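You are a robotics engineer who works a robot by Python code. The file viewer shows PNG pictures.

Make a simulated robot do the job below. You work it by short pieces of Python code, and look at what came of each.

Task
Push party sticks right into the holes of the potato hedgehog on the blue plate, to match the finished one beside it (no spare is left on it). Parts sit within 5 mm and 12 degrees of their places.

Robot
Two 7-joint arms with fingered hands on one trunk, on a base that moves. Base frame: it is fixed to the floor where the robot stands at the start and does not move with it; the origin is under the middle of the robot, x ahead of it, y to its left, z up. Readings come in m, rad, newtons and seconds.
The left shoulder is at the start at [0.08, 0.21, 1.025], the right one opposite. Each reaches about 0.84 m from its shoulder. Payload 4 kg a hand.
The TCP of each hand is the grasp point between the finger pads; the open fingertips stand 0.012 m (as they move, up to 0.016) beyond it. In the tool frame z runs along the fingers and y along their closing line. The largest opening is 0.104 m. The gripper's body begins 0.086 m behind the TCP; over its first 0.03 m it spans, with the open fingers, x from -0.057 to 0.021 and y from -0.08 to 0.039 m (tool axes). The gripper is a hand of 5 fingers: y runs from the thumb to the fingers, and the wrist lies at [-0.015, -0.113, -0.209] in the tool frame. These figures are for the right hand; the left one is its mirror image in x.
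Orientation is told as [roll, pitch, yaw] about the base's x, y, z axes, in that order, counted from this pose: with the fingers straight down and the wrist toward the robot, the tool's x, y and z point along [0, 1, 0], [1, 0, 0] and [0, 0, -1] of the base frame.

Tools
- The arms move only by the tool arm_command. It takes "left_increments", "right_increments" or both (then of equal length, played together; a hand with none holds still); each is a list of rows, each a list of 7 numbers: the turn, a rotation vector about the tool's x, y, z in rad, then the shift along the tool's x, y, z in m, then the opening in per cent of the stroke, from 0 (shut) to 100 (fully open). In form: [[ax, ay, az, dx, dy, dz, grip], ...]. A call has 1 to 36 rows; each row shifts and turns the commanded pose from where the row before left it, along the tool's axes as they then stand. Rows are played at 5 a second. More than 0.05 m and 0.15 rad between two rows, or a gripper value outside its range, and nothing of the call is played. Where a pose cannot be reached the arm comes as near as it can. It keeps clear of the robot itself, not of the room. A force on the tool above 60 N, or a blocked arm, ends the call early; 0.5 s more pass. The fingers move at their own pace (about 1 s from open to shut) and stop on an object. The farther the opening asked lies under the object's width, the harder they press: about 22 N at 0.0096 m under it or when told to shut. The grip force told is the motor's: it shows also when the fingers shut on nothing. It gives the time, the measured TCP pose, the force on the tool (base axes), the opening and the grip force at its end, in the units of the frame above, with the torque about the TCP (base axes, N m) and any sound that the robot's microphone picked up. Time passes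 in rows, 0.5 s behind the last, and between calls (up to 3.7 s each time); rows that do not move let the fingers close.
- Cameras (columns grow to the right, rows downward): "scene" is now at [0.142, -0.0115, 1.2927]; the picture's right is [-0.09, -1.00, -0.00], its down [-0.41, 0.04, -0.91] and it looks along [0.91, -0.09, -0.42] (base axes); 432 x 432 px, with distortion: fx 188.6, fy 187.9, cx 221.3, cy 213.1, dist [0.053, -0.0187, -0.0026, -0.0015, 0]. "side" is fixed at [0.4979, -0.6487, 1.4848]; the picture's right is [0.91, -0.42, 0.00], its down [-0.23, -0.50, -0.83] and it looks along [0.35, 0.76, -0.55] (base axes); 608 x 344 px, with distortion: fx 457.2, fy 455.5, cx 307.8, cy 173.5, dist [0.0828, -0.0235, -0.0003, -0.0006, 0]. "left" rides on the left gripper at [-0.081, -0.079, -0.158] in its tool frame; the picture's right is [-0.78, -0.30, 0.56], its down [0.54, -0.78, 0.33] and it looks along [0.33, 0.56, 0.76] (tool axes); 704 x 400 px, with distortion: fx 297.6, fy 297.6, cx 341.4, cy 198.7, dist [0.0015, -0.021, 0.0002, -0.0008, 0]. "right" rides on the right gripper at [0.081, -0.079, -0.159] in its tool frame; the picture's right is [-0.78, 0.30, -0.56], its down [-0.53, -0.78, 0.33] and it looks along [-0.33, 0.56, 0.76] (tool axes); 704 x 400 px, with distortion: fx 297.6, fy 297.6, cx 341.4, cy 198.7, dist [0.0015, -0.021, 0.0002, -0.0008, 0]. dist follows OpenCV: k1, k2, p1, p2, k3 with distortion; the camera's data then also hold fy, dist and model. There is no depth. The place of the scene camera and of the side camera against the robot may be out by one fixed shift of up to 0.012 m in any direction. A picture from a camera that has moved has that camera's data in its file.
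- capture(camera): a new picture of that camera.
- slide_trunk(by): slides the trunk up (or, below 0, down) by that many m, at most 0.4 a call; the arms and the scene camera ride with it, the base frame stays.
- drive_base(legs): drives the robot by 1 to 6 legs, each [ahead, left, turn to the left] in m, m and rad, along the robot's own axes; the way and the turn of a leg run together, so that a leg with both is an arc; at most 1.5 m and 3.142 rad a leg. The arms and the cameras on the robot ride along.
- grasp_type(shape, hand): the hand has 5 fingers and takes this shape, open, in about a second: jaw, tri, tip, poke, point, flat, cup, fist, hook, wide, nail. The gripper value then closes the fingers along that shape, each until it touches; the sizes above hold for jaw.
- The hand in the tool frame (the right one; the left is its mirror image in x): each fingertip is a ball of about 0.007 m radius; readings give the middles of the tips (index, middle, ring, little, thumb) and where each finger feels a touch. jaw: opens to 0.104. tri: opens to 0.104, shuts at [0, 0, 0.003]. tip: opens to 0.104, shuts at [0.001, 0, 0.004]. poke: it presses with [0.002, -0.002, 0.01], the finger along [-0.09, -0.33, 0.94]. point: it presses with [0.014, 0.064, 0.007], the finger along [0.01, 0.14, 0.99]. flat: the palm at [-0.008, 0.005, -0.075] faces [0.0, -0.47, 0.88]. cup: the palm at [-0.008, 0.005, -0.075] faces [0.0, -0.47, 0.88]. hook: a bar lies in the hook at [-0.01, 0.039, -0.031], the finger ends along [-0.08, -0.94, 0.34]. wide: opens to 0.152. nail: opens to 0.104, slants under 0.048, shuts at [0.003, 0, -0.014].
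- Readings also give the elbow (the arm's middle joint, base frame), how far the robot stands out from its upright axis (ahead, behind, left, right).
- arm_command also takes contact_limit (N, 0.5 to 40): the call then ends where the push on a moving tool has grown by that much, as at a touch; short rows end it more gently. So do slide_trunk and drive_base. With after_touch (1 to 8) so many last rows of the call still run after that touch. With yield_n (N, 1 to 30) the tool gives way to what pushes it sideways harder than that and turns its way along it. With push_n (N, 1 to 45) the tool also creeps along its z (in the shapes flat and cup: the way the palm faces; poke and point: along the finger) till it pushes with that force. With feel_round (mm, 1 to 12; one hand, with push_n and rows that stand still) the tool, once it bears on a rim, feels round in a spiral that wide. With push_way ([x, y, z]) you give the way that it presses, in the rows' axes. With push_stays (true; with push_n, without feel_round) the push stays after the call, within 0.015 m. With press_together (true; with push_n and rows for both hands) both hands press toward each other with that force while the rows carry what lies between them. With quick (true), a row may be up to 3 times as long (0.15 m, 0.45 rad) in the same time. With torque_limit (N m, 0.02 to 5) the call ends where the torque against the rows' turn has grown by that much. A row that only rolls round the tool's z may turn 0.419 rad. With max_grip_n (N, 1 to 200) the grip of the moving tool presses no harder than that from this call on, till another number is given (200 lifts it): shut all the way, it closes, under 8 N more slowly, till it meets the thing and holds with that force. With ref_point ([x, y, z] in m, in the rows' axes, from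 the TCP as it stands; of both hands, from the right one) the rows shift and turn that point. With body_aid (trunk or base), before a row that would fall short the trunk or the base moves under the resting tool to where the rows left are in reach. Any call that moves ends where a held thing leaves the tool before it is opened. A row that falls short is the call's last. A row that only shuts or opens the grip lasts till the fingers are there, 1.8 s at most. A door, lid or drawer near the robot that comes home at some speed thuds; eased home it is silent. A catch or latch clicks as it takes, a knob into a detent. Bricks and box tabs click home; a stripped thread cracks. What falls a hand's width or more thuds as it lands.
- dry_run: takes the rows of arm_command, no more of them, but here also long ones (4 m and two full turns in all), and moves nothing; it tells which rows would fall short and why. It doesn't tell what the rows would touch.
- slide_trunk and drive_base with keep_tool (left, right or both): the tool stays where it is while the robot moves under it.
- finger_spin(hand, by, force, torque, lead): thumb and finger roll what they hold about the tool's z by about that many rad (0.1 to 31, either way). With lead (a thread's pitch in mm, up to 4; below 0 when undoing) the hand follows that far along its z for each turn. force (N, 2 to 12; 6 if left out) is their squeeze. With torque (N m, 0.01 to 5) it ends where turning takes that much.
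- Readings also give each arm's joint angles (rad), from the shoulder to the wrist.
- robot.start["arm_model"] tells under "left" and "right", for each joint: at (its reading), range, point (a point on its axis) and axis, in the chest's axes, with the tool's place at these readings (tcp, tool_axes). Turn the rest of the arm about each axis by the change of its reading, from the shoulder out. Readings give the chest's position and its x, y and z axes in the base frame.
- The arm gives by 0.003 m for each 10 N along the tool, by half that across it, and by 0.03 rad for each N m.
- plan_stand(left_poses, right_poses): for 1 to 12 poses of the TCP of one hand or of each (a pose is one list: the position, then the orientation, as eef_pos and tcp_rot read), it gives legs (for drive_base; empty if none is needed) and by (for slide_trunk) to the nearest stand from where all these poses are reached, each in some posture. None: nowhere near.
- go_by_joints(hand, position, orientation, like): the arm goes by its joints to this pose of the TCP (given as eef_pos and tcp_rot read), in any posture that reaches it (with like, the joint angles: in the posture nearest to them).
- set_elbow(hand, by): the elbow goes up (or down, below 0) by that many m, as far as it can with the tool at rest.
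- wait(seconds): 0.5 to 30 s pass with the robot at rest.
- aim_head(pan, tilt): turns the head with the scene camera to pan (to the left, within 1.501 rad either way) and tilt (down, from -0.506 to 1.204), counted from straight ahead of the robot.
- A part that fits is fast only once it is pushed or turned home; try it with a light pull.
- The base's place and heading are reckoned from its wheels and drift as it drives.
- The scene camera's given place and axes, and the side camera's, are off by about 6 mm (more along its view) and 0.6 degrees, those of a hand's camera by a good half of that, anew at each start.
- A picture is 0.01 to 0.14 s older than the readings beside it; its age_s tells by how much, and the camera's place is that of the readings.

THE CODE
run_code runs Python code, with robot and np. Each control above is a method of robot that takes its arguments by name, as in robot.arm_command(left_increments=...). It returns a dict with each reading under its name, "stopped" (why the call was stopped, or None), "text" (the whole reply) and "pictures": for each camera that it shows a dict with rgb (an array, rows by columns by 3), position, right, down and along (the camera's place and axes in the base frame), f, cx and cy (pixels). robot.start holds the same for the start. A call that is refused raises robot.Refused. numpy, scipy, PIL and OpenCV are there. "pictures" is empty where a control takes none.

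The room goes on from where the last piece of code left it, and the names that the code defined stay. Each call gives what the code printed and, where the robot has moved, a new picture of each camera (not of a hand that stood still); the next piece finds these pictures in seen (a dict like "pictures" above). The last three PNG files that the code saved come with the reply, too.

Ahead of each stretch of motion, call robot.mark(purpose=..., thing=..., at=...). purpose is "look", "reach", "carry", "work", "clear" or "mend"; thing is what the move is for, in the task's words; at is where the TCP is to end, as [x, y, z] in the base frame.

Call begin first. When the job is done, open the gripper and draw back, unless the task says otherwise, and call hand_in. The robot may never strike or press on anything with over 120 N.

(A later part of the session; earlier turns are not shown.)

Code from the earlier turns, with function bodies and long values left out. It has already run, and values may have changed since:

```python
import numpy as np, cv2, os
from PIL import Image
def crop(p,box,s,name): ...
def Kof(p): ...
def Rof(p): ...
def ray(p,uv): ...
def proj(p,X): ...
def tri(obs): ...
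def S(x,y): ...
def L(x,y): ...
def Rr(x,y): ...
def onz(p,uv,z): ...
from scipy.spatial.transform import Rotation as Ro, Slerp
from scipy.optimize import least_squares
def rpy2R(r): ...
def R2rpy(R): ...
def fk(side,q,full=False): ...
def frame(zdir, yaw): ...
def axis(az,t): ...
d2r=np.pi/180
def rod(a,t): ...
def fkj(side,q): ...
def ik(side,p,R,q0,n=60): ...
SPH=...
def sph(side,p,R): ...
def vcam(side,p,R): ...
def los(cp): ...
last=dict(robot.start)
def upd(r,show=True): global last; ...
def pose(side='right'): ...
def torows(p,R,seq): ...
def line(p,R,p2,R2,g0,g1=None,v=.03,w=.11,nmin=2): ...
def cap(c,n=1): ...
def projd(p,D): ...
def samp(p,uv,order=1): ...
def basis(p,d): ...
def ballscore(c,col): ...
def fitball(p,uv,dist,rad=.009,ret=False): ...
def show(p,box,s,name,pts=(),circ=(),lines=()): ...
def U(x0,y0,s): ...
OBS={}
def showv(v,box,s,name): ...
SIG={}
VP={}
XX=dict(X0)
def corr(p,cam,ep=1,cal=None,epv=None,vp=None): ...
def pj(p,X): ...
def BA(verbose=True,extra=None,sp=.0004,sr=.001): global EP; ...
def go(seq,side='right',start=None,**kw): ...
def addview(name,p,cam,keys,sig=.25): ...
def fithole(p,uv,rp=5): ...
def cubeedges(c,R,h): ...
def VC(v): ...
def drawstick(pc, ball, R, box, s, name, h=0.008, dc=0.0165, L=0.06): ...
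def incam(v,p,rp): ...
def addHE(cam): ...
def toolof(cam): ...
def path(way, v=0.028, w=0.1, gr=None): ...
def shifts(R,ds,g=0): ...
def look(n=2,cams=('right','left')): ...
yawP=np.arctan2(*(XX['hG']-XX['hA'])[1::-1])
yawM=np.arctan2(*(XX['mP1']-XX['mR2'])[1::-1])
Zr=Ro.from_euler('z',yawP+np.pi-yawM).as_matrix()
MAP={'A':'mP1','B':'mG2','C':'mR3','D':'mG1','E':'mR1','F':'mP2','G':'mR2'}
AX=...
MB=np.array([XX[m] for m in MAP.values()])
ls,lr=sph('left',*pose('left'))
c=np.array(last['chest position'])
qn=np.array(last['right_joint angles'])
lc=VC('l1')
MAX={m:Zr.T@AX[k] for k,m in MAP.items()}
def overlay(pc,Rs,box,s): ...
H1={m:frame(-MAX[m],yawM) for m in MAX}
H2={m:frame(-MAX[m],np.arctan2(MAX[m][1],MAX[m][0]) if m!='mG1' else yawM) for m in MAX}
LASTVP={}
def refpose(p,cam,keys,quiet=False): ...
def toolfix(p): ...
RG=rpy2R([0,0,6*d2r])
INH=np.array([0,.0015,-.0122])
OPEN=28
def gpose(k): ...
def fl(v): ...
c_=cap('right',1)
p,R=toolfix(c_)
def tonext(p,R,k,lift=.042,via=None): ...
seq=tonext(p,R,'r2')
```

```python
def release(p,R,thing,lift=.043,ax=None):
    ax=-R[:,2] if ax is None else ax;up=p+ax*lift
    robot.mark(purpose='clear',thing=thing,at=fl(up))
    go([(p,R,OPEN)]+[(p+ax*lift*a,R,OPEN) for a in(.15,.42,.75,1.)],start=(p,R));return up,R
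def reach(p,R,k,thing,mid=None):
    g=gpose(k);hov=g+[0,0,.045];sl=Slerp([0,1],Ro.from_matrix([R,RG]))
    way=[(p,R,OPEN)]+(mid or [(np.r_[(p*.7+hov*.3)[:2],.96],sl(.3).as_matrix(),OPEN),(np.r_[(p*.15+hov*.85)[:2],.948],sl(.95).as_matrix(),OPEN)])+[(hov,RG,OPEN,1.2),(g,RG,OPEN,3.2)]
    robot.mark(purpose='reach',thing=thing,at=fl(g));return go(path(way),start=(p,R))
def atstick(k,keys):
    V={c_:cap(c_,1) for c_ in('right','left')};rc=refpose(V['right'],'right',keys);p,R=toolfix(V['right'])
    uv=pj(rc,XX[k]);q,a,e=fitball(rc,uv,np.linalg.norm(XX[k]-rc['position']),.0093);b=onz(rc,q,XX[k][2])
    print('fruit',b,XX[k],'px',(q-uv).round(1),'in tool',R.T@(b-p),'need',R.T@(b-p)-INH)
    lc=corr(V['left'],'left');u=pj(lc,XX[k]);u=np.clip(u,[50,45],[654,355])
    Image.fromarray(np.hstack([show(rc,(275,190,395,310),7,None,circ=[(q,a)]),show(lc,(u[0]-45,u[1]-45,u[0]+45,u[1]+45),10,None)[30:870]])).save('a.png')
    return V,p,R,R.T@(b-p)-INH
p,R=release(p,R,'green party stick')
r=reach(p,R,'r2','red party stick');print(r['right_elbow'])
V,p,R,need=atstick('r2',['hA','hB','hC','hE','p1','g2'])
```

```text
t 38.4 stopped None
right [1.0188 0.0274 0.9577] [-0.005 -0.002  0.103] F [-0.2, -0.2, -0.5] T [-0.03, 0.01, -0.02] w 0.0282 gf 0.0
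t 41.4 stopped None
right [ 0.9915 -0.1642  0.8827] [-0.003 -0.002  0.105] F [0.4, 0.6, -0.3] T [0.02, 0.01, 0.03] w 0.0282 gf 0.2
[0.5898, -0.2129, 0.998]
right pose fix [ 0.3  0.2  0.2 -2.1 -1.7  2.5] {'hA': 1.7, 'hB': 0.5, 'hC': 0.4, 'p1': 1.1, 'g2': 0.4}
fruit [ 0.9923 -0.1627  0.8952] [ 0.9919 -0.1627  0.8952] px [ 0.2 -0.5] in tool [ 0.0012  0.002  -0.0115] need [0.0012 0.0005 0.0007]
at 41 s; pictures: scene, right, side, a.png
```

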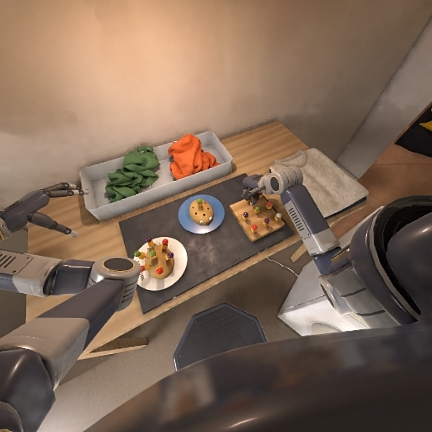

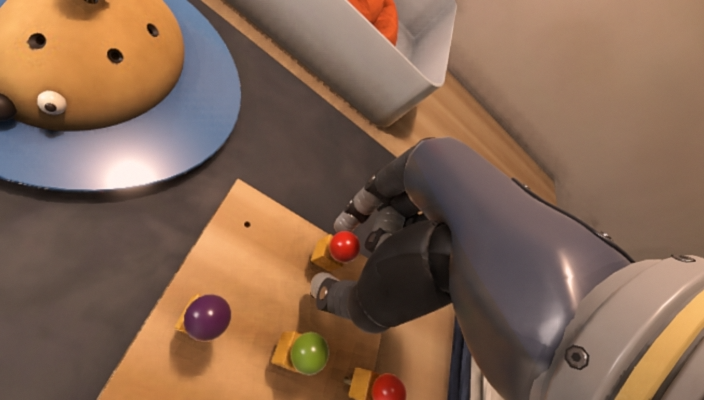

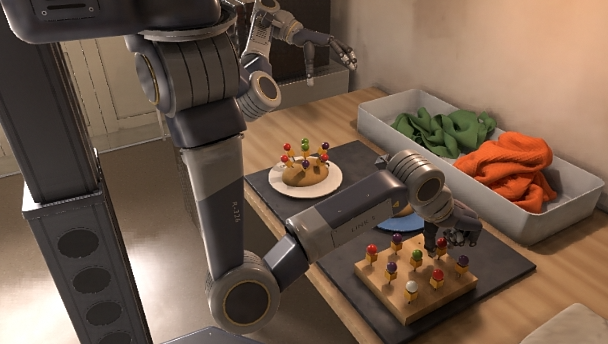

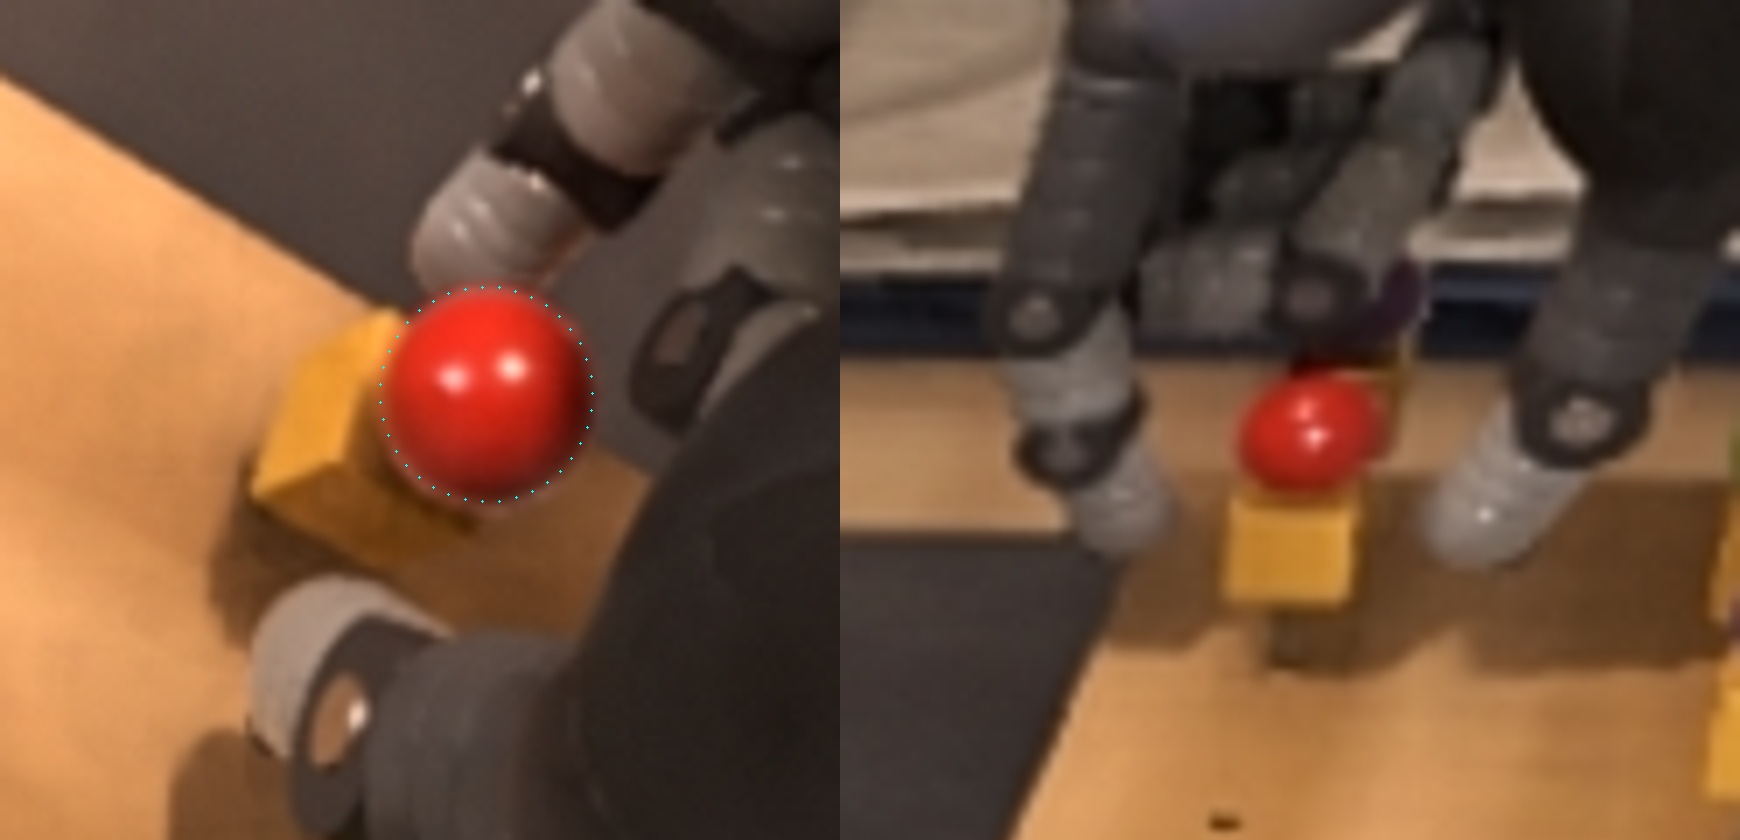

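```python
def handsph(h,held):
    s=[[0,h,.004,.008],[0,h+.011,-.01,.009],[0,h+.018,-.032,.01],[0,.04,-.07,.013],[0,-h,.003,.009],[0,-h-.012,-.017,.01],[0,-h-.017,-.032,.011],[0,-h-.02,-.047,.015],
       [-.01,.01,-.043,.009],[-.01,.04,-.04,.01],[-.03,.02,-.045,.01],[-.045,.03,-.05,.01]]+SPH[7:].tolist()
    if held: s+=[[0,.0015,z,.002] for z in(.018,.028,.038,.047)]+[[0,.0015,.004,.012],[0,.0015,-.012,.0095]]
    return np.array(s)
BOARD=['p1','r1','r2','g2','p2','p3','r3','w'];PLACED={'D':XX['hD']+AX['D']*.038}
def obst(skip=()):
    o=[];nm=[]
    def add(b,ax,n):
        for d,r_ in((0,.0095),(.016,.012),(.03,.002)): o.append([*(b-ax*d),r_]);nm.append(n)
    for k in BOARD:
        if k not in skip: add(XX[k],AX['D'],k)
    for k,b in PLACED.items():
        if k not in skip: add(b,AX[k],k)
    for m in MAX: add(XX[m],MAX[m],m)
    for s_,r_ in zip(ls,lr): o.append([*s_,r_]);nm.append('lefthand')
    return np.array(o),nm
def clearance(p,R,seq,held,skip=()):
    hs=handsph(.0125 if held else .022,held);o,nm=obst(skip);best={};pp=[(p,R)]+[(a,b) for a,b,_ in seq]
    for i in range(len(pp)-1):
        sl=Slerp([0,1],Ro.from_matrix([pp[i][1],pp[i+1][1]]))
        for t in(.25,.5,.75,1):
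            X=hs[:,:3]@sl(t).as_matrix().T+pp[i][0]*(1-t)+pp[i+1][0]*t
            D=(np.linalg.norm(X[:,None]-o[None,:,:3],axis=2)-hs[:,3:]-o[None,:,3]).min(0)
            e=(X-[*XX['hD'][:2],.8465])@Ro.from_euler('z',yawP).as_matrix();n=np.linalg.norm(e/[.062,.043,.04],axis=1);dp=(np.linalg.norm(e,axis=1)*(1-1/n)-hs[:,3]).min()
            for n_,d in list(zip(nm,D))+[('potato',dp)]:
                if d<best.get(n_,(9,))[0]: best[n_]=(round(float(d),3),i)
    return sorted(best.items(),key=lambda a:a[1])[:6]
TIP=np.array([-.001,.0015,.0485])
def hoverpose(k,yaw,d=.013):
    Rk=frame(-AX[k],yaw*d2r);return XX['h'+k]+AX[k]*d-Rk@TIP,Rk
def carryplan(p,R,k,yaw,mids,pre=.022):
    h,Rk=hoverpose(k,yaw);sl=Slerp([0,1],Ro.from_matrix([R,Rk]))
    way=[(p,R,0),(p+[0,0,.036],R,0,3)]+[(np.array(m[:3]),sl(m[3]).as_matrix(),0) for m in mids]+[(h+AX[k]*pre,Rk,0),(h,Rk,0,1.6)]
    return path(way)
pg=p+R@need
seq=carryplan(pg,R,'E',12,[(.988,-.135,.955,.05),(.972,.0,.972,.6)])
print(np.array([s[0] for s in seq]));print(clearance(pg,R,seq,True,['r2']));print(robot.dry_run(right_increments=torows(pg,R,seq))['text'])
```

```text
[[ 0.9908 -0.1628  0.8894]
 [ 0.9908 -0.1628  0.8969]
 [ 0.9908 -0.1628  0.9054]
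 [ 0.9907 -0.1617  0.9155]
 [ 0.9899 -0.154   0.9301]
 [ 0.9883 -0.1383  0.9477]
 [ 0.9858 -0.1164  0.9573]
 [ 0.9827 -0.0904  0.9606]
 [ 0.9796 -0.0639  0.964 ]
 [ 0.9764 -0.0375  0.9673]
 [ 0.9736 -0.0114  0.97  ]
 [ 0.9726  0.0137  0.9677]
 [ 0.9733  0.0376  0.9612]
 [ 0.9741  0.0602  0.9547]
 [ 0.9751  0.0782  0.9483]
 [ 0.9772  0.0843  0.9414]
 [ 0.9798  0.0818  0.9344]
 [ 0.9821  0.0785  0.9283]]
[('potato', (0.013, 17)), ('g2', (0.016, 0)), ('D', (0.021, 13)), ('p3', (0.026, 0)), ('p1', (0.045, 0)), ('r3', (0.047, 0))]
every row is in reach
right fingertips at the last pose, as now bent (base frame): [[1.005, 0.081, 0.931], [0.965, 0.09, 0.971], [0.961, 0.079, 0.986], [0.96, 0.072, 0.997], [0.963, 0.07, 0.922]]
at 41 s; pictures: scene, side
```

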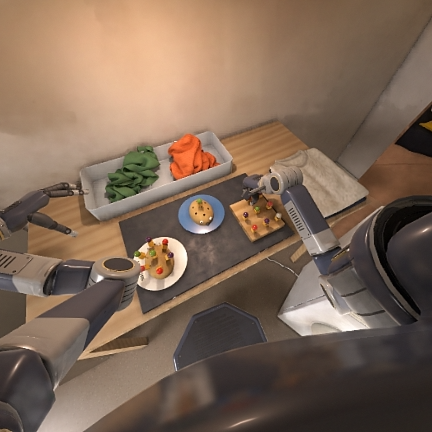

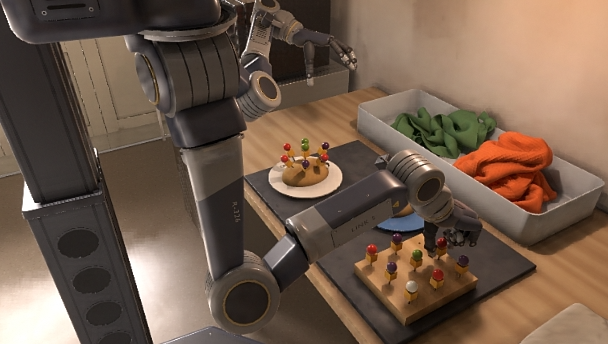

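```python
def grip(need,f=12):
    r=upd(robot.arm_command(right_increments=[[0,0,0,*[float(x) for x in need],23],[0,0,0,0,0,0,0]],max_grip_n=f));print(np.array(r['right_fingertips'])[[0,4]].tolist(),r.get('right_touch'))
    return r['right_width']>.007 and r['right_finger_force']>f*.6
def carry(p,R,seq,k,thing):
    robot.mark(purpose='carry',thing=thing,at=fl(seq[-1][0]));r=go(seq,start=(p,R));print(np.array(r['right_fingertips'])[[0,4]].tolist(),r.get('right_touch'),r['right_elbow'])
def hoverlook(k,n=3):
    V={}
    for c_ in('right','left','side'):
        ps=[cap(c_,1) for i in range(n)];V[c_]=dict(ps[-1]);V[c_]['rgb']=(np.mean([x['rgb'].astype(float) for x in ps],0)+.5).astype(np.uint8)
    addHE(V['right']);p,R=toolof(V['right']);print('tool',p,R2rpy(R));global BOX
    BOX={'right':(260,205,380,305,10)};crop(V['right'],BOX['right'][:4],10,'a.png')
    for c_,nm,s,hw in(('left','b.png',12,40),('side','c.png',16,28)):
        u=pj(corr(V[c_],c_),p+R[:,2]*.028).round().astype(int);BOX[c_]=(u[0]-hw,u[1]-hw,u[0]+hw,u[1]+hw,s);crop(V[c_],BOX[c_][:4],s,nm)
    return V
if grip(need):
    carry(pg,R,seq,'E','red party stick');BOARD.remove('r2');V=hoverlook('E')
```

```text
t 43.0 stopped None
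right [ 0.992  -0.1624  0.8829] [-0.003 -0.002  0.105] F [-0.4, -0.4, -0.4] T [-0.02, -0.02, 0.0] w 0.0123 gf 12.2
[[0.0022, 0.0103, 0.0037], [0.0001, -0.0151, 0.0016]] [[0.0022, 0.0062, 0.0041], None, None, None, [0.0011, -0.0098, 0.0017]]
t 46.9 stopped None
right [0.9825 0.0798 0.9277] [-0.545 -0.222  0.27 ] F [-0.1, 0.2, -0.7] T [-0.02, 0.02, -0.01] w 0.0116 gf 12.3
[[0.0029, 0.011, 0.0046], [0.0019, -0.0152, 0.002]] [[0.0032, 0.0055, 0.0037], None, None, None, [0.0019, -0.0097, 0.0023]] [0.7299, -0.15, 1.0201]
tool [0.9811 0.0792 0.9274] [-0.5419 -0.2237  0.2669]
at 47 s; pictures: scene, right, side, a.png, b.png, c.png
```

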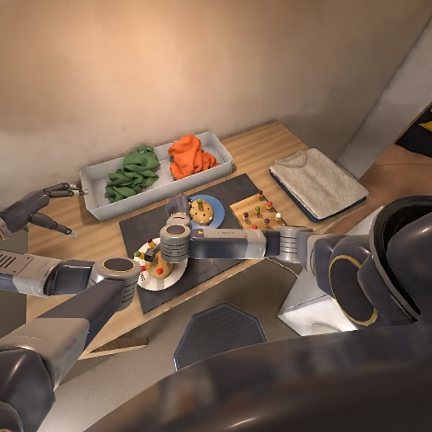

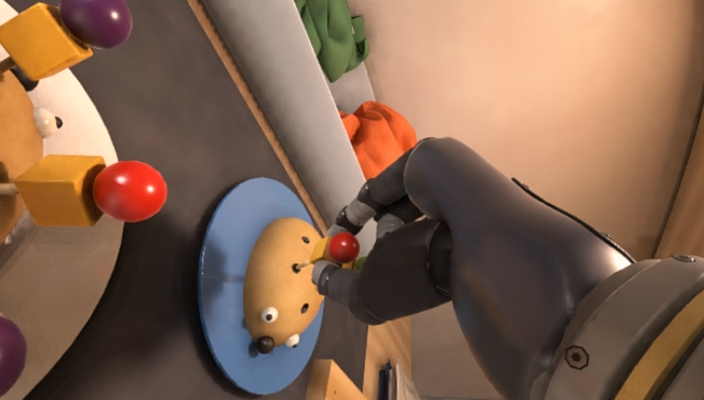

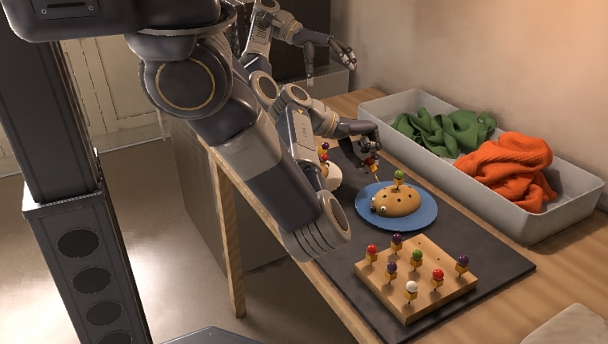

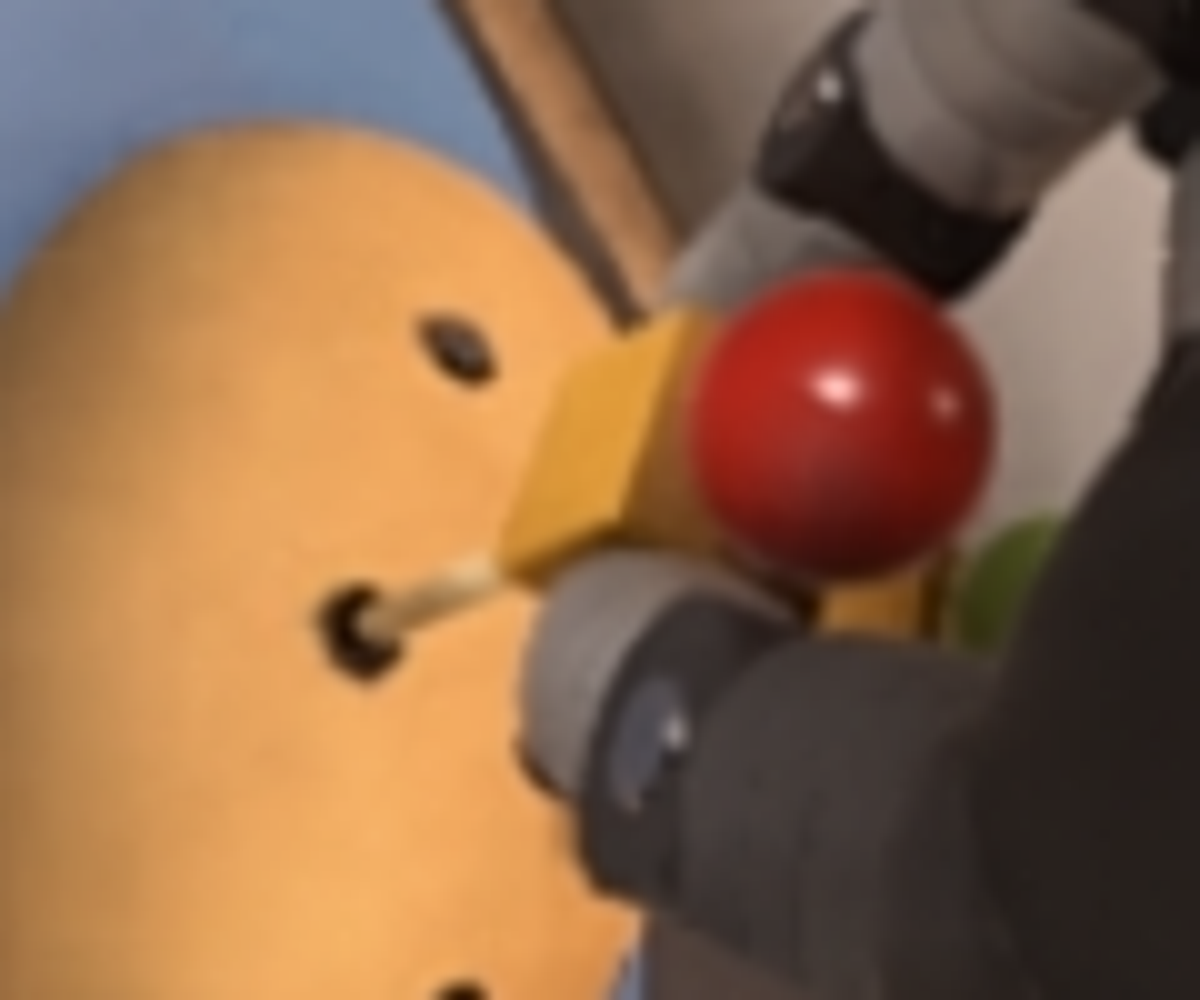

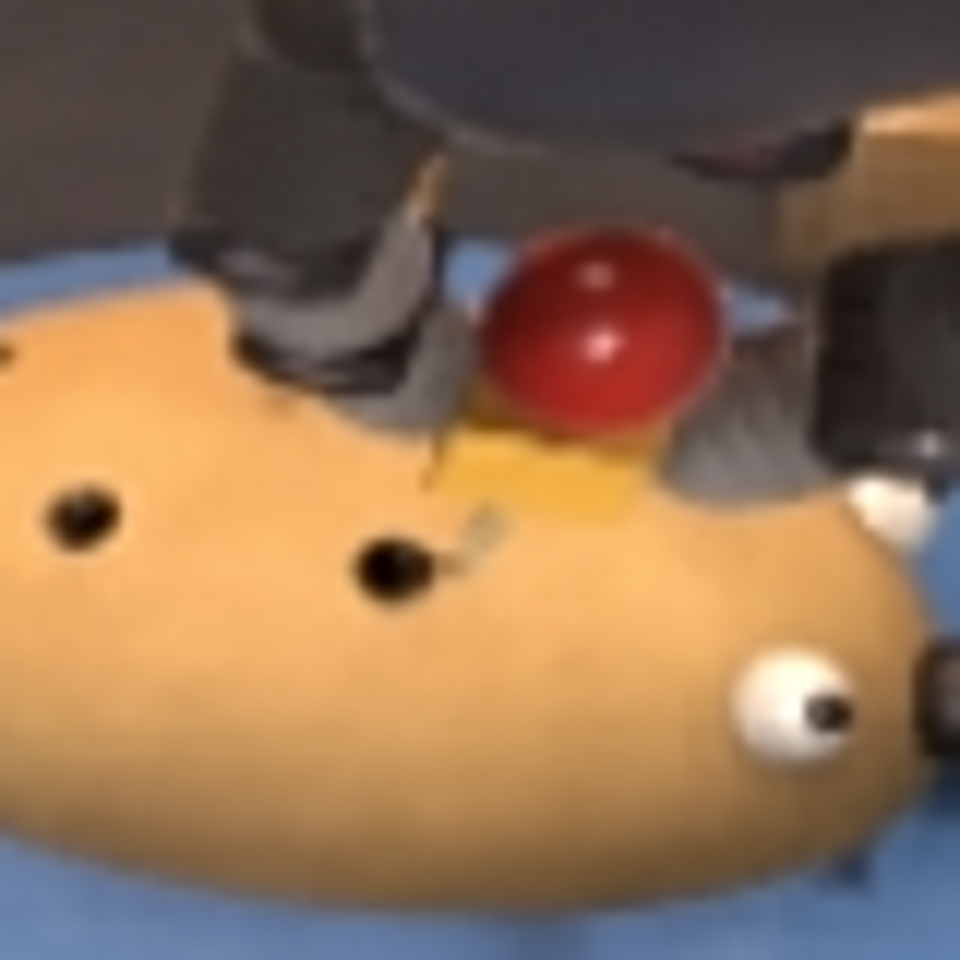

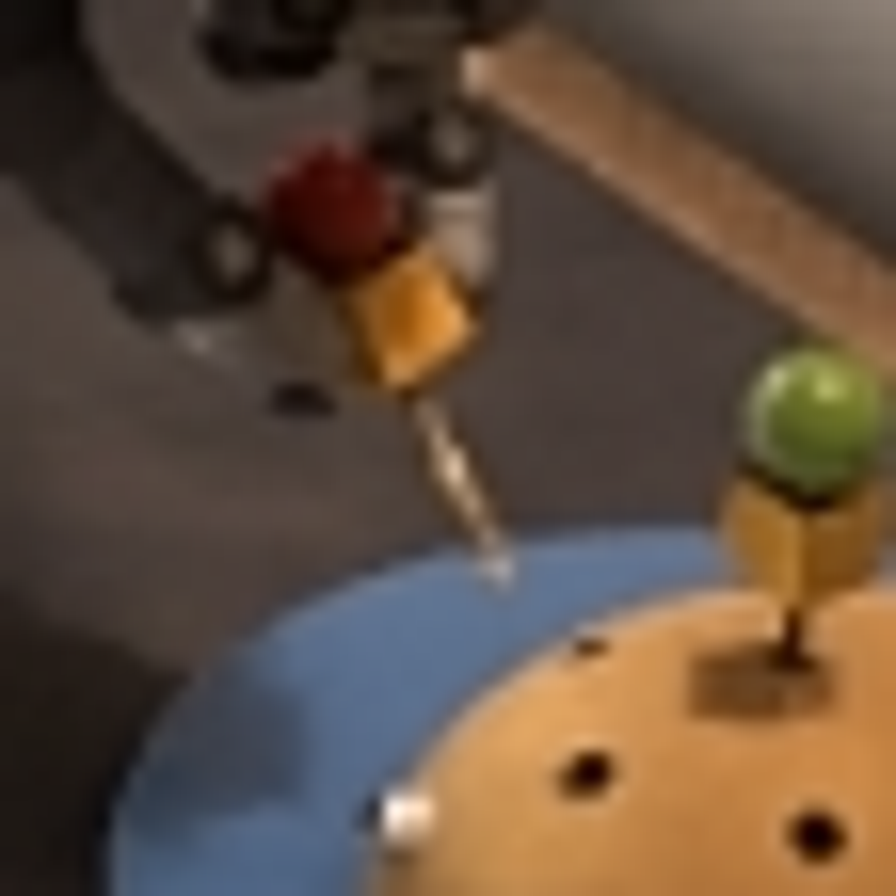

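```python
for key in [('p3','s5'),('r2','s5'),('p1','s5'),('g2','l2'),('g2','l5')]: OBS.pop(key,None)
addview('r10',V['right'],'right',['hA','hF','mR1','mP1'])
addview('l10',V['left'],'left',['hE','hF','hG','mP1','mR1','mG1','mG2','mR3'])
addview('s10',V['side'],'side',['hA','hB','hC','g2','p2','r3','w','r1'],.35)
SIG['mR1','r10']=SIG['mP1','r10']=1.;SIG['hG','l10']=.4
SD=BA(2,sp=.0008,sr=.0015)
def solvestick(C,tips,balls,k,L=.060):
    px=lambda c_,xy:np.array(U(BOX[c_][0],BOX[c_][1],BOX[c_][4])(*xy))
    p,R=toolof(V['right']);b0=p+R@INH;T={c_:px(c_,xy) for c_,xy in tips.items()}
    Bp={c_:fitball(C[c_],px(c_,xy),np.linalg.norm(b0-C[c_]['position']),.0093)[0] if c_!='side' else px(c_,xy) for c_,xy in balls.items()}
    sg={'right':.5,'left':.4,'side':.4}
    def f(x):
        return np.r_[np.concatenate([(pj(C[c_],x[:3])-q)/sg[c_] for c_,q in T.items()]),np.concatenate([(pj(C[c_],x[3:])-q)/sg[c_] for c_,q in Bp.items()]),(np.linalg.norm(x[:3]-x[3:])-L)/.0005,((R.T@(x[3:]-p))[2]-INH[2])/.002]
    s=least_squares(f,np.r_[p+R@TIP,b0],x_scale=.001);tip,ball=s.x[:3],s.x[3:];d=(ball-tip)/np.linalg.norm(ball-tip)
    off=tip-XX['h'+k];al=off@AX[k]
    print('res',s.fun.round(1));print('tip in tool',R.T@(tip-p),'fruit in tool',R.T@(ball-p),'L',np.linalg.norm(ball-tip).round(4))
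    print('along',al.round(4),'lateral (tool)',R.T@(off-al*AX[k]),'angle to hole axis',(np.arccos(d@AX[k])/d2r).round(1))
    return tip,ball
C={'right':VC('r10'),'left':VC('l10'),'side':VC('s10')}
tip,ball=solvestick(C,{'right':(357,629),'side':(513,596),'left':(450,572)},{'right':(843,425),'left':(603,330),'side':(330,208)},'E')
showv('r10',(0,0,400,400),3,'a.png')
```

```text
hA [-0.4  1. ] 4.25 0 | hF [-0.5  0.7] 3.57 0 | mR1 [-0.4  2.5] 9.57 0.24 | mP1 [-0.7 -3.9] 10.29 0.59 | 
hE [0.9 0.1] 2.72 0 | hF [0.8 0.1] 2.52 0 | hG [ 0.6 -0. ] 1.05 0 | mP1 [ 0.3 -1.3] 9.09 0.17 | mR1 [0.9 0.5] 9.65 0.09 | mG1 [1.1 0.1] 9.2 0.14 | mG2 [ 1.  -0.2] 9.09 0.09 | mR3 [ 1.  -0.2] 9.08 0.09 | 
hA [ 0. -0.] 1.49 0 | hB [-0.  -0.1] 1.51 0 | hC [ 0.  -0.1] 1.38 0 | g2 [-0.  -0.2] 8.92 0.14 | p2 [ 0. -0.] 8.52 0.19 | r3 [-0.  -0.2] 9.13 0.16 | w [-0.   0.1] 9.72 0.1 | r1 [0.2 0.6] 7.87 0.14 | 
left [-1.6692  0.8207  0.6141  3.3667 -2.9769 -1.4177] +- [1.8 1.4 1.5 2.8 2.3 2.2]
right [ 0.8144  0.6836  1.6912 -0.2467 -3.4184  1.7296] +- [1.3 1.5 1.3 2.2 2.3 2.1]
side [-2.3229 -0.7213  3.0146  6.9706  6.9897  7.5553] +- [3.5 3.8 3.5 3.5 3.1 3.4]
EP [ 0.0024 -0.0038  0.0005  0.0058] cost 65.75580877846849 262
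s0 rms 0.16 {} [0. 0. 0. 0. 0. 0.]
l0 rms 0.28 {'mG2': [-0.2, 1.2]} [ 0.2  0.5  0.5  0.1 -0.7  1.6]
r0 rms 0.24 {} [-0.2 -0.5 -0.1 -0.2  0.4 -1.2]
l1 rms 0.16 {} [ 0.1 -0.1 -0.2  0.8 -0.3 -1.3]
r1 rms 0.21 {} [ 0.5 -0.2 -0.2 -0.1 -0.7  0.5]
r2 rms 0.21 {} [-0.5  1.   0.9 -0.3  0.1  1.4]
l2 rms 0.1 {} [ 0.2  0.1 -0.3  0.5 -0.1 -1.3]
r3 rms 0.13 {} [-0.4  0.1 -0.5  1.2  0.6 -0.7]
r5 rms 0.11 {} [ 0.1 -0.7 -0.1 -0.5 -0.   0.1]
l5 rms 0.1 {} [-0.8 -0.7  0.4  0.2  0.9 -0.3]
s5 rms 0.15 {} [0. 0. 0. 0. 0. 0.]
r10 rms 0.34 {} [ 0.5  0.2  0.  -0.4 -0.5  0.1]
l10 rms 0.31 {'mP1': [0.5, 1.0]} [ 0.1  0.4 -0.2 -0.7 -0.2  1. ]
s10 rms 0.12 {} [0. 0. 0. 0. 0. 0.]
res [ 1.3 -0.7 -0.7 -1.2  1.1  1.2 -0.9  0.6 -0.8 -0.7  0.6  0.8  1.6  0.2]
tip in tool [ 0.0023 -0.002   0.0488] fruit in tool [ 0.0017  0.0005 -0.0119] L 0.0608
along 0.0127 lateral (tool) [ 0.0047 -0.0041  0.    ] angle to hole axis 2.7
at 47 s; pictures: a.png
```

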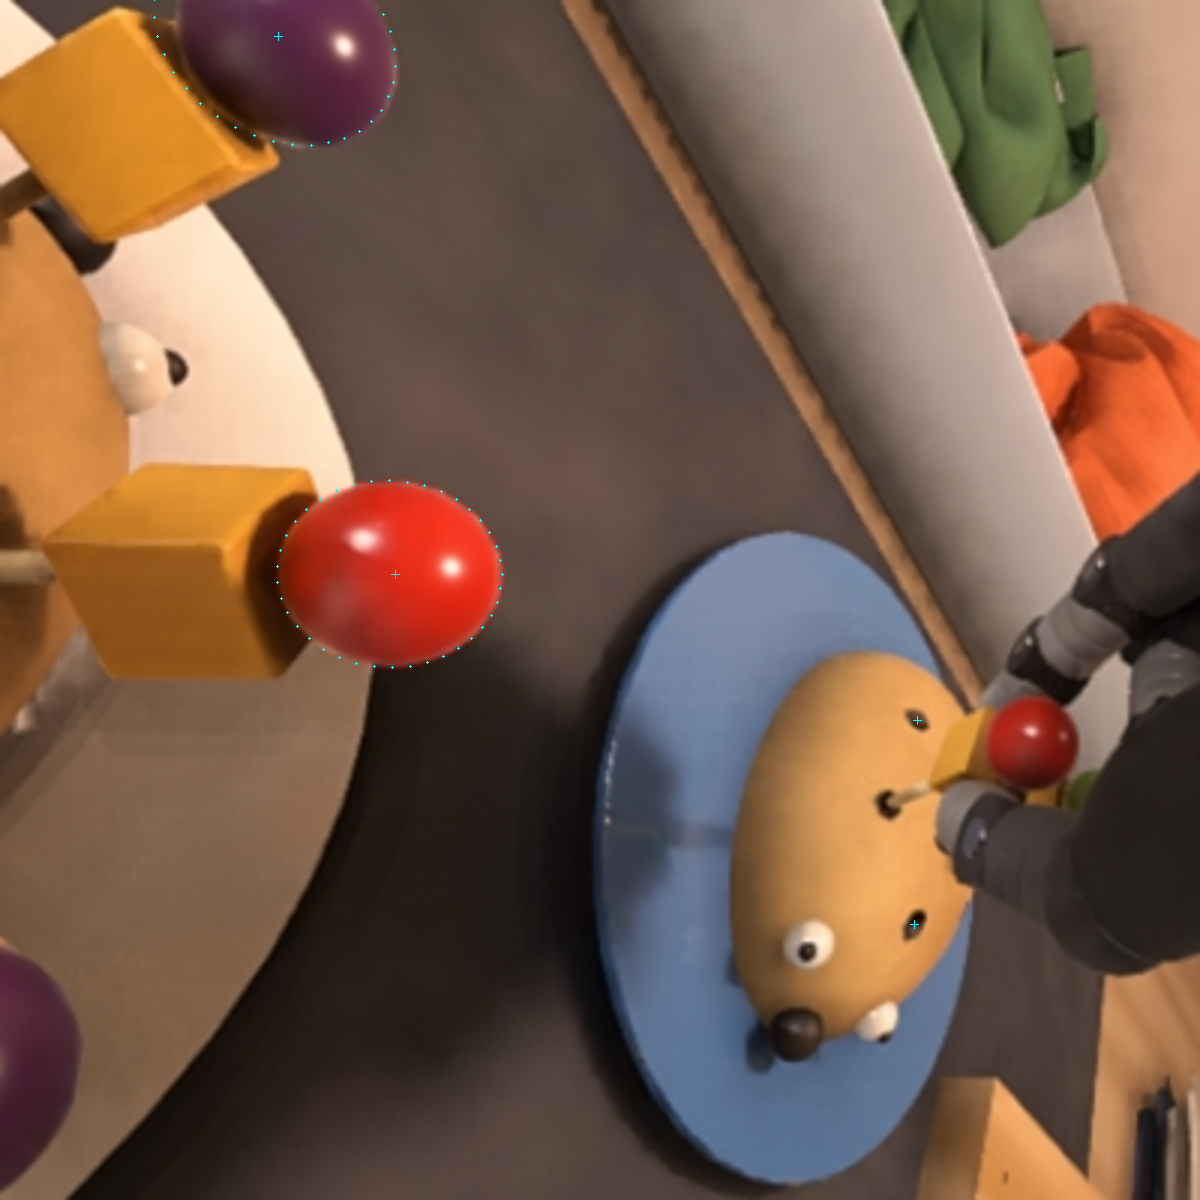

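```python
def rotbetween(a,b):
    v=np.cross(a,b);s=np.linalg.norm(v);return np.eye(3) if s<1e-9 else Ro.from_rotvec(v/s*np.arctan2(s,a@b)).as_matrix()
def insertplan(p,R,tip,ball,k,depth=.0255):
    d=(ball-tip)/np.linalg.norm(ball-tip);Q=rotbetween(d,AX[k]);R2=Q@R;tt=R.T@(tip-p);h=XX['h'+k];al=(tip-h)@AX[k]
    at=lambda a:h+AX[k]*a-R2@tt
    a1=max(al-.005,.005);p1=at(a1);Rm=Slerp([0,1],Ro.from_matrix([R,R2]))(.6).as_matrix()
    seq=[(p*.4+p1*.6+AX[k]*.001,Rm,0),(p1,R2,0)]
    a=a1
    while a>-depth+1e-6:
        a=max(a-(.004 if a>-.014 else .0025),-depth);seq.append((at(a),R2,0))
    return seq,at(-.022)
def insert(p,R,tip,ball,k,thing,lim=5):
    seq,end=insertplan(p,R,tip,ball,k);print(clearance(p,R,seq,True)[:4])
    robot.mark(purpose='work',thing=thing,at=fl(end));r=go(seq,start=(p,R),contact_limit=lim);return end
def seated(k,keysr,keysl,end):
    V={c_:cap(c_,1) for c_ in('right','left','side')};rc=refpose(V['right'],'right',keysr);lc=refpose(V['left'],'left',keysl);sc_=corr(V['side'],'side')
    p,R=toolfix(V['right']);print('tool - planned end (tool axes)',R.T@(p-end))
    b=XX['h'+k]+AX[k]*.038;ims=[]
    for c_,hw,s in((rc,60,5),(lc,50,6),(sc_,30,10)):
        u=pj(c_,b-AX[k]*.018).round();ims.append(show(c_,(u[0]-hw,u[1]-hw,u[0]+hw,u[1]+hw),s,None,[pj(c_,XX['h'+k])],[(pj(c_,b),.0093/np.linalg.norm(b-c_['position']))]))
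    Image.fromarray(np.hstack(ims)).save('a.png');return V,p,R
LASTVP['right']=VP['r10'];p,R=toolfix(V['right'])
end=insert(p,R,tip,ball,'E','red party stick')
V,p,R=seated('E',['hA','hF','mR1'],['hF','mG1','mG2','mR3'],end)
```

```text
[('potato', (-0.025, 11)), ('D', (0.017, 11)), ('mP2', (0.018, 11)), ('mG1', (0.022, 11))]
t 50.0 stopped stopped in row 12 (right hand): the force on the tool changed by as much as was asked; the commanded pose now lies on the row's line, as far along as the tool got
right [0.9964 0.0604 0.9034] [-0.563 -0.254  0.291] F [-0.9, 0.7, 0.2] T [-0.01, 0.04, -0.02] w 0.0125 gf 12.1
right pose fix [ 0.2 -0.3 -1.5  0.   0.5  0.2] {'hA': 0.1, 'hF': 0.1, 'mR1': 0.0}
left pose fix [ 0.3  0.3 -0.5 -0.3 -0.8  0.6] {'hF': 0.1, 'mG1': 0.4, 'mG2': 0.1, 'mR3': 0.2}
tool - planned end (tool axes) [-0.0007  0.0014 -0.0003]
at 50 s; pictures: scene, right, side, a.png
```

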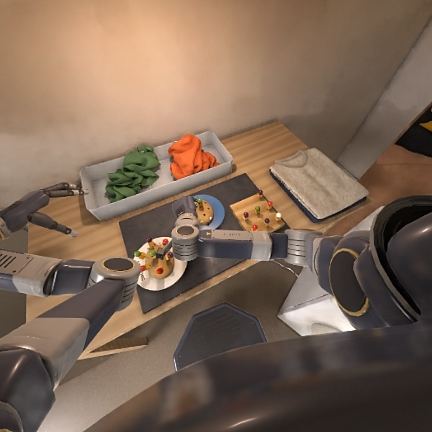

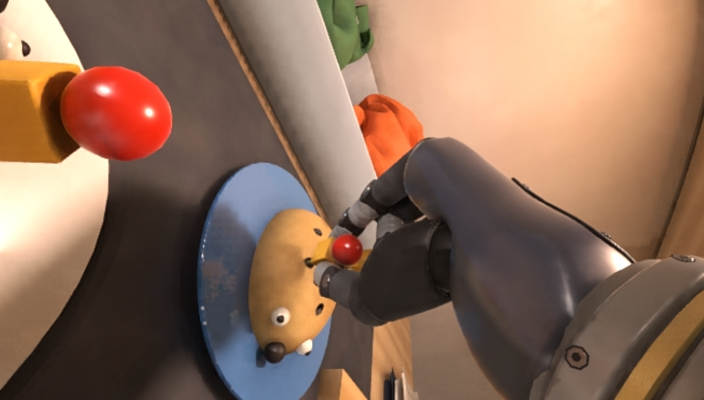

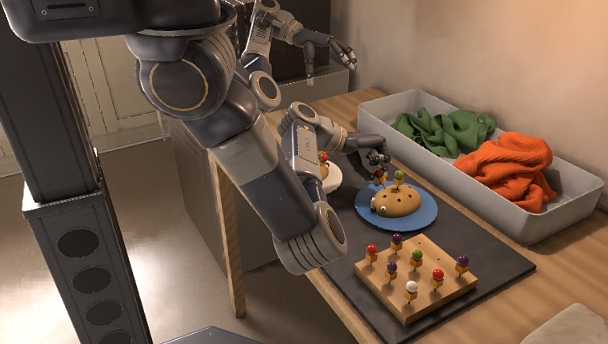

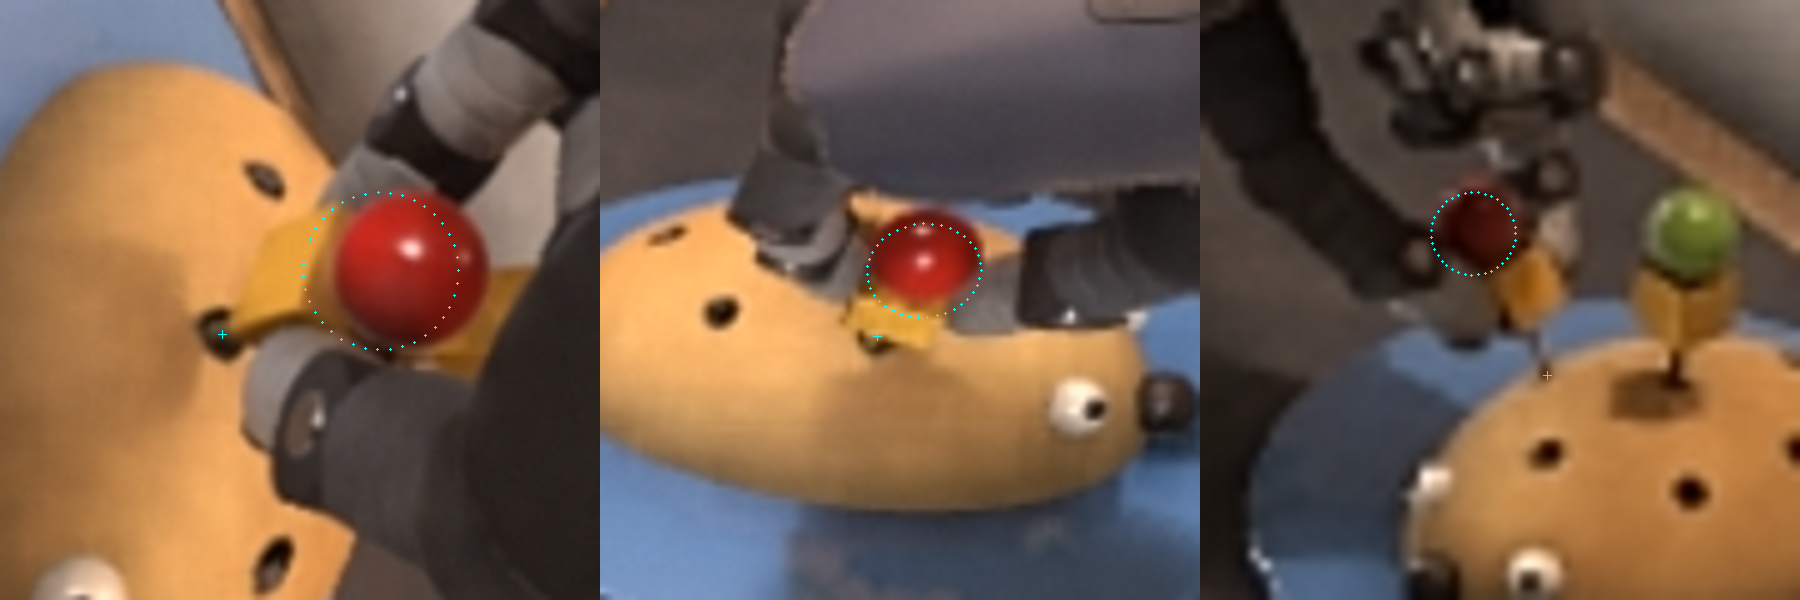

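```python
def modelplace(k):
    cm=np.mean([XX[m] for m in MAP.values()],0);ch=np.mean([XX['h'+j] for j in MAP],0)
    b=Zr@(XX[MAP[k]]-cm);b[:2]+=ch[:2];b[2]=XX[MAP[k]][2];return b
def where(k,cams,guess=None):
    b=XX['h'+k]+AX[k]*.039 if guess is None else guess;o=[]
    for c_ in cams:
        q,a,e=fitball(c_,pj(c_,b),np.linalg.norm(b-c_['position']),.0093);q,a,e=fitball(c_,q,np.linalg.norm(b-c_['position']),.0093);o.append((c_,q))
    X,e=tri(o);v=X-XX['h'+k];n=np.linalg.norm(v)
    print(k,'fruit',X,e,'vs model mm',((X-modelplace(k))*1000).round(1),'out',n.round(4),'angle',(np.arccos(v@AX[k]/n)/d2r).round(1));return X
rc=corr(V['right'],'right',vp=LASTVP['right']);lc=corr(V['left'],'left',vp=LASTVP['left'])
bE=where('E',[rc,lc],XX['hE']+AX['E']*.039-R[:,0]*.002)
print(np.array(last['right_fingertips'])[[0,4]],last.get('right_touch'),R.T@(bE-p))
```

```text
E fruit [0.9908 0.0668 0.9129] [0.3, 0.3] vs model mm [ 0.2 -1.5  1. ] out 0.0408 angle 3.3
[[ 0.0005  0.0101  0.0037]
 [ 0.0012 -0.0149  0.0018]] [[0.0007, 0.006, 0.0048], None, None, None, [0.0015, -0.0092, 0.0028]] [ 0.0001 -0.0006 -0.0135]
at 50 s; pictures: none, as the robot has not moved
```

```python
def reachplan(p,R,k,mids):
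    g=gpose(k);hov=g+[0,0,.045];sl=Slerp([0,1],Ro.from_matrix([R,RG]))
    return path([(p,R,OPEN)]+[(np.array(m[:3]),sl(m[3]).as_matrix(),OPEN) for m in mids]+[(hov,RG,OPEN,1.2),(g,RG,OPEN,3.2)])
def relplan(p,R,k,lift=.043): return [(p,R,OPEN)]+[(p+AX[k]*lift*a,R,OPEN) for a in(.15,.42,.75,1.)]
def leave(p,R,k,thing,nxt,nthing,mids,run=True,minc=.004):
    s1=relplan(p,R,k);s2=reachplan(s1[-1][0],R,nxt,mids)
    c1=clearance(p,R,s1,False,[k]);c2=clearance(s1[-1][0],R,s2,False,[nxt]);print(c1[:3],c2[:4])
    if not run or min(c1[0][1][0],c2[0][1][0])<minc: print('NOT RUN');return False
    robot.mark(purpose='clear',thing=thing,at=fl(s1[-1][0]));r=go(s1,start=(p,R))
    if r['stopped']: return False
    robot.mark(purpose='reach',thing=nthing,at=fl(s2[-1][0]));r=go(s2,start=(s1[-1][0],R));print(r['right_elbow']);return not r['stopped']
PLACED['E']=bE
if leave(p,R,'E','red party stick','p1','purple party stick',[(.96,.04,.962,.3),(.93,-.08,.952,.95)]):
    V,p,R,need=atstick('p1',['hA','hB','hC','r1','p2','g2'])
```

```text
[('potato', (0.015, 0)), ('D', (0.019, 0)), ('mP2', (0.022, 0))] [('r1', (0.006, 13)), ('E', (0.017, 0)), ('g2', (0.023, 13)), ('D', (0.035, 2))]
t 52.2 stopped None
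right [0.9825 0.0788 0.9379] [-0.568 -0.255  0.295] F [0.6, 0.1, 0.2] T [-0.01, 0.0, 0.0] w 0.0302 gf 0.1
t 55.4 stopped None
right [ 0.9221 -0.1186  0.8834] [-0.003 -0.004  0.106] F [0.4, -0.4, -0.8] T [0.0, -0.03, 0.02] w 0.0302 gf 0.1
[0.5402, -0.269, 1.0391]
right pose fix [ 0.1 -0.8 -1.2 -1.1  1.5  2.7] {'hA': 0.2, 'hB': 0.1, 'hC': 0.3, 'r1': 2.2, 'p2': 1.7, 'g2': 3.4}
fruit [ 0.9241 -0.1178  0.8946] [ 0.9229 -0.1178  0.8946] px [ 0.8 -1.6] in tool [ 0.001   0.0022 -0.0117] need [0.001  0.0007 0.0005]
at 55 s; pictures: scene, right, side, a.png
```

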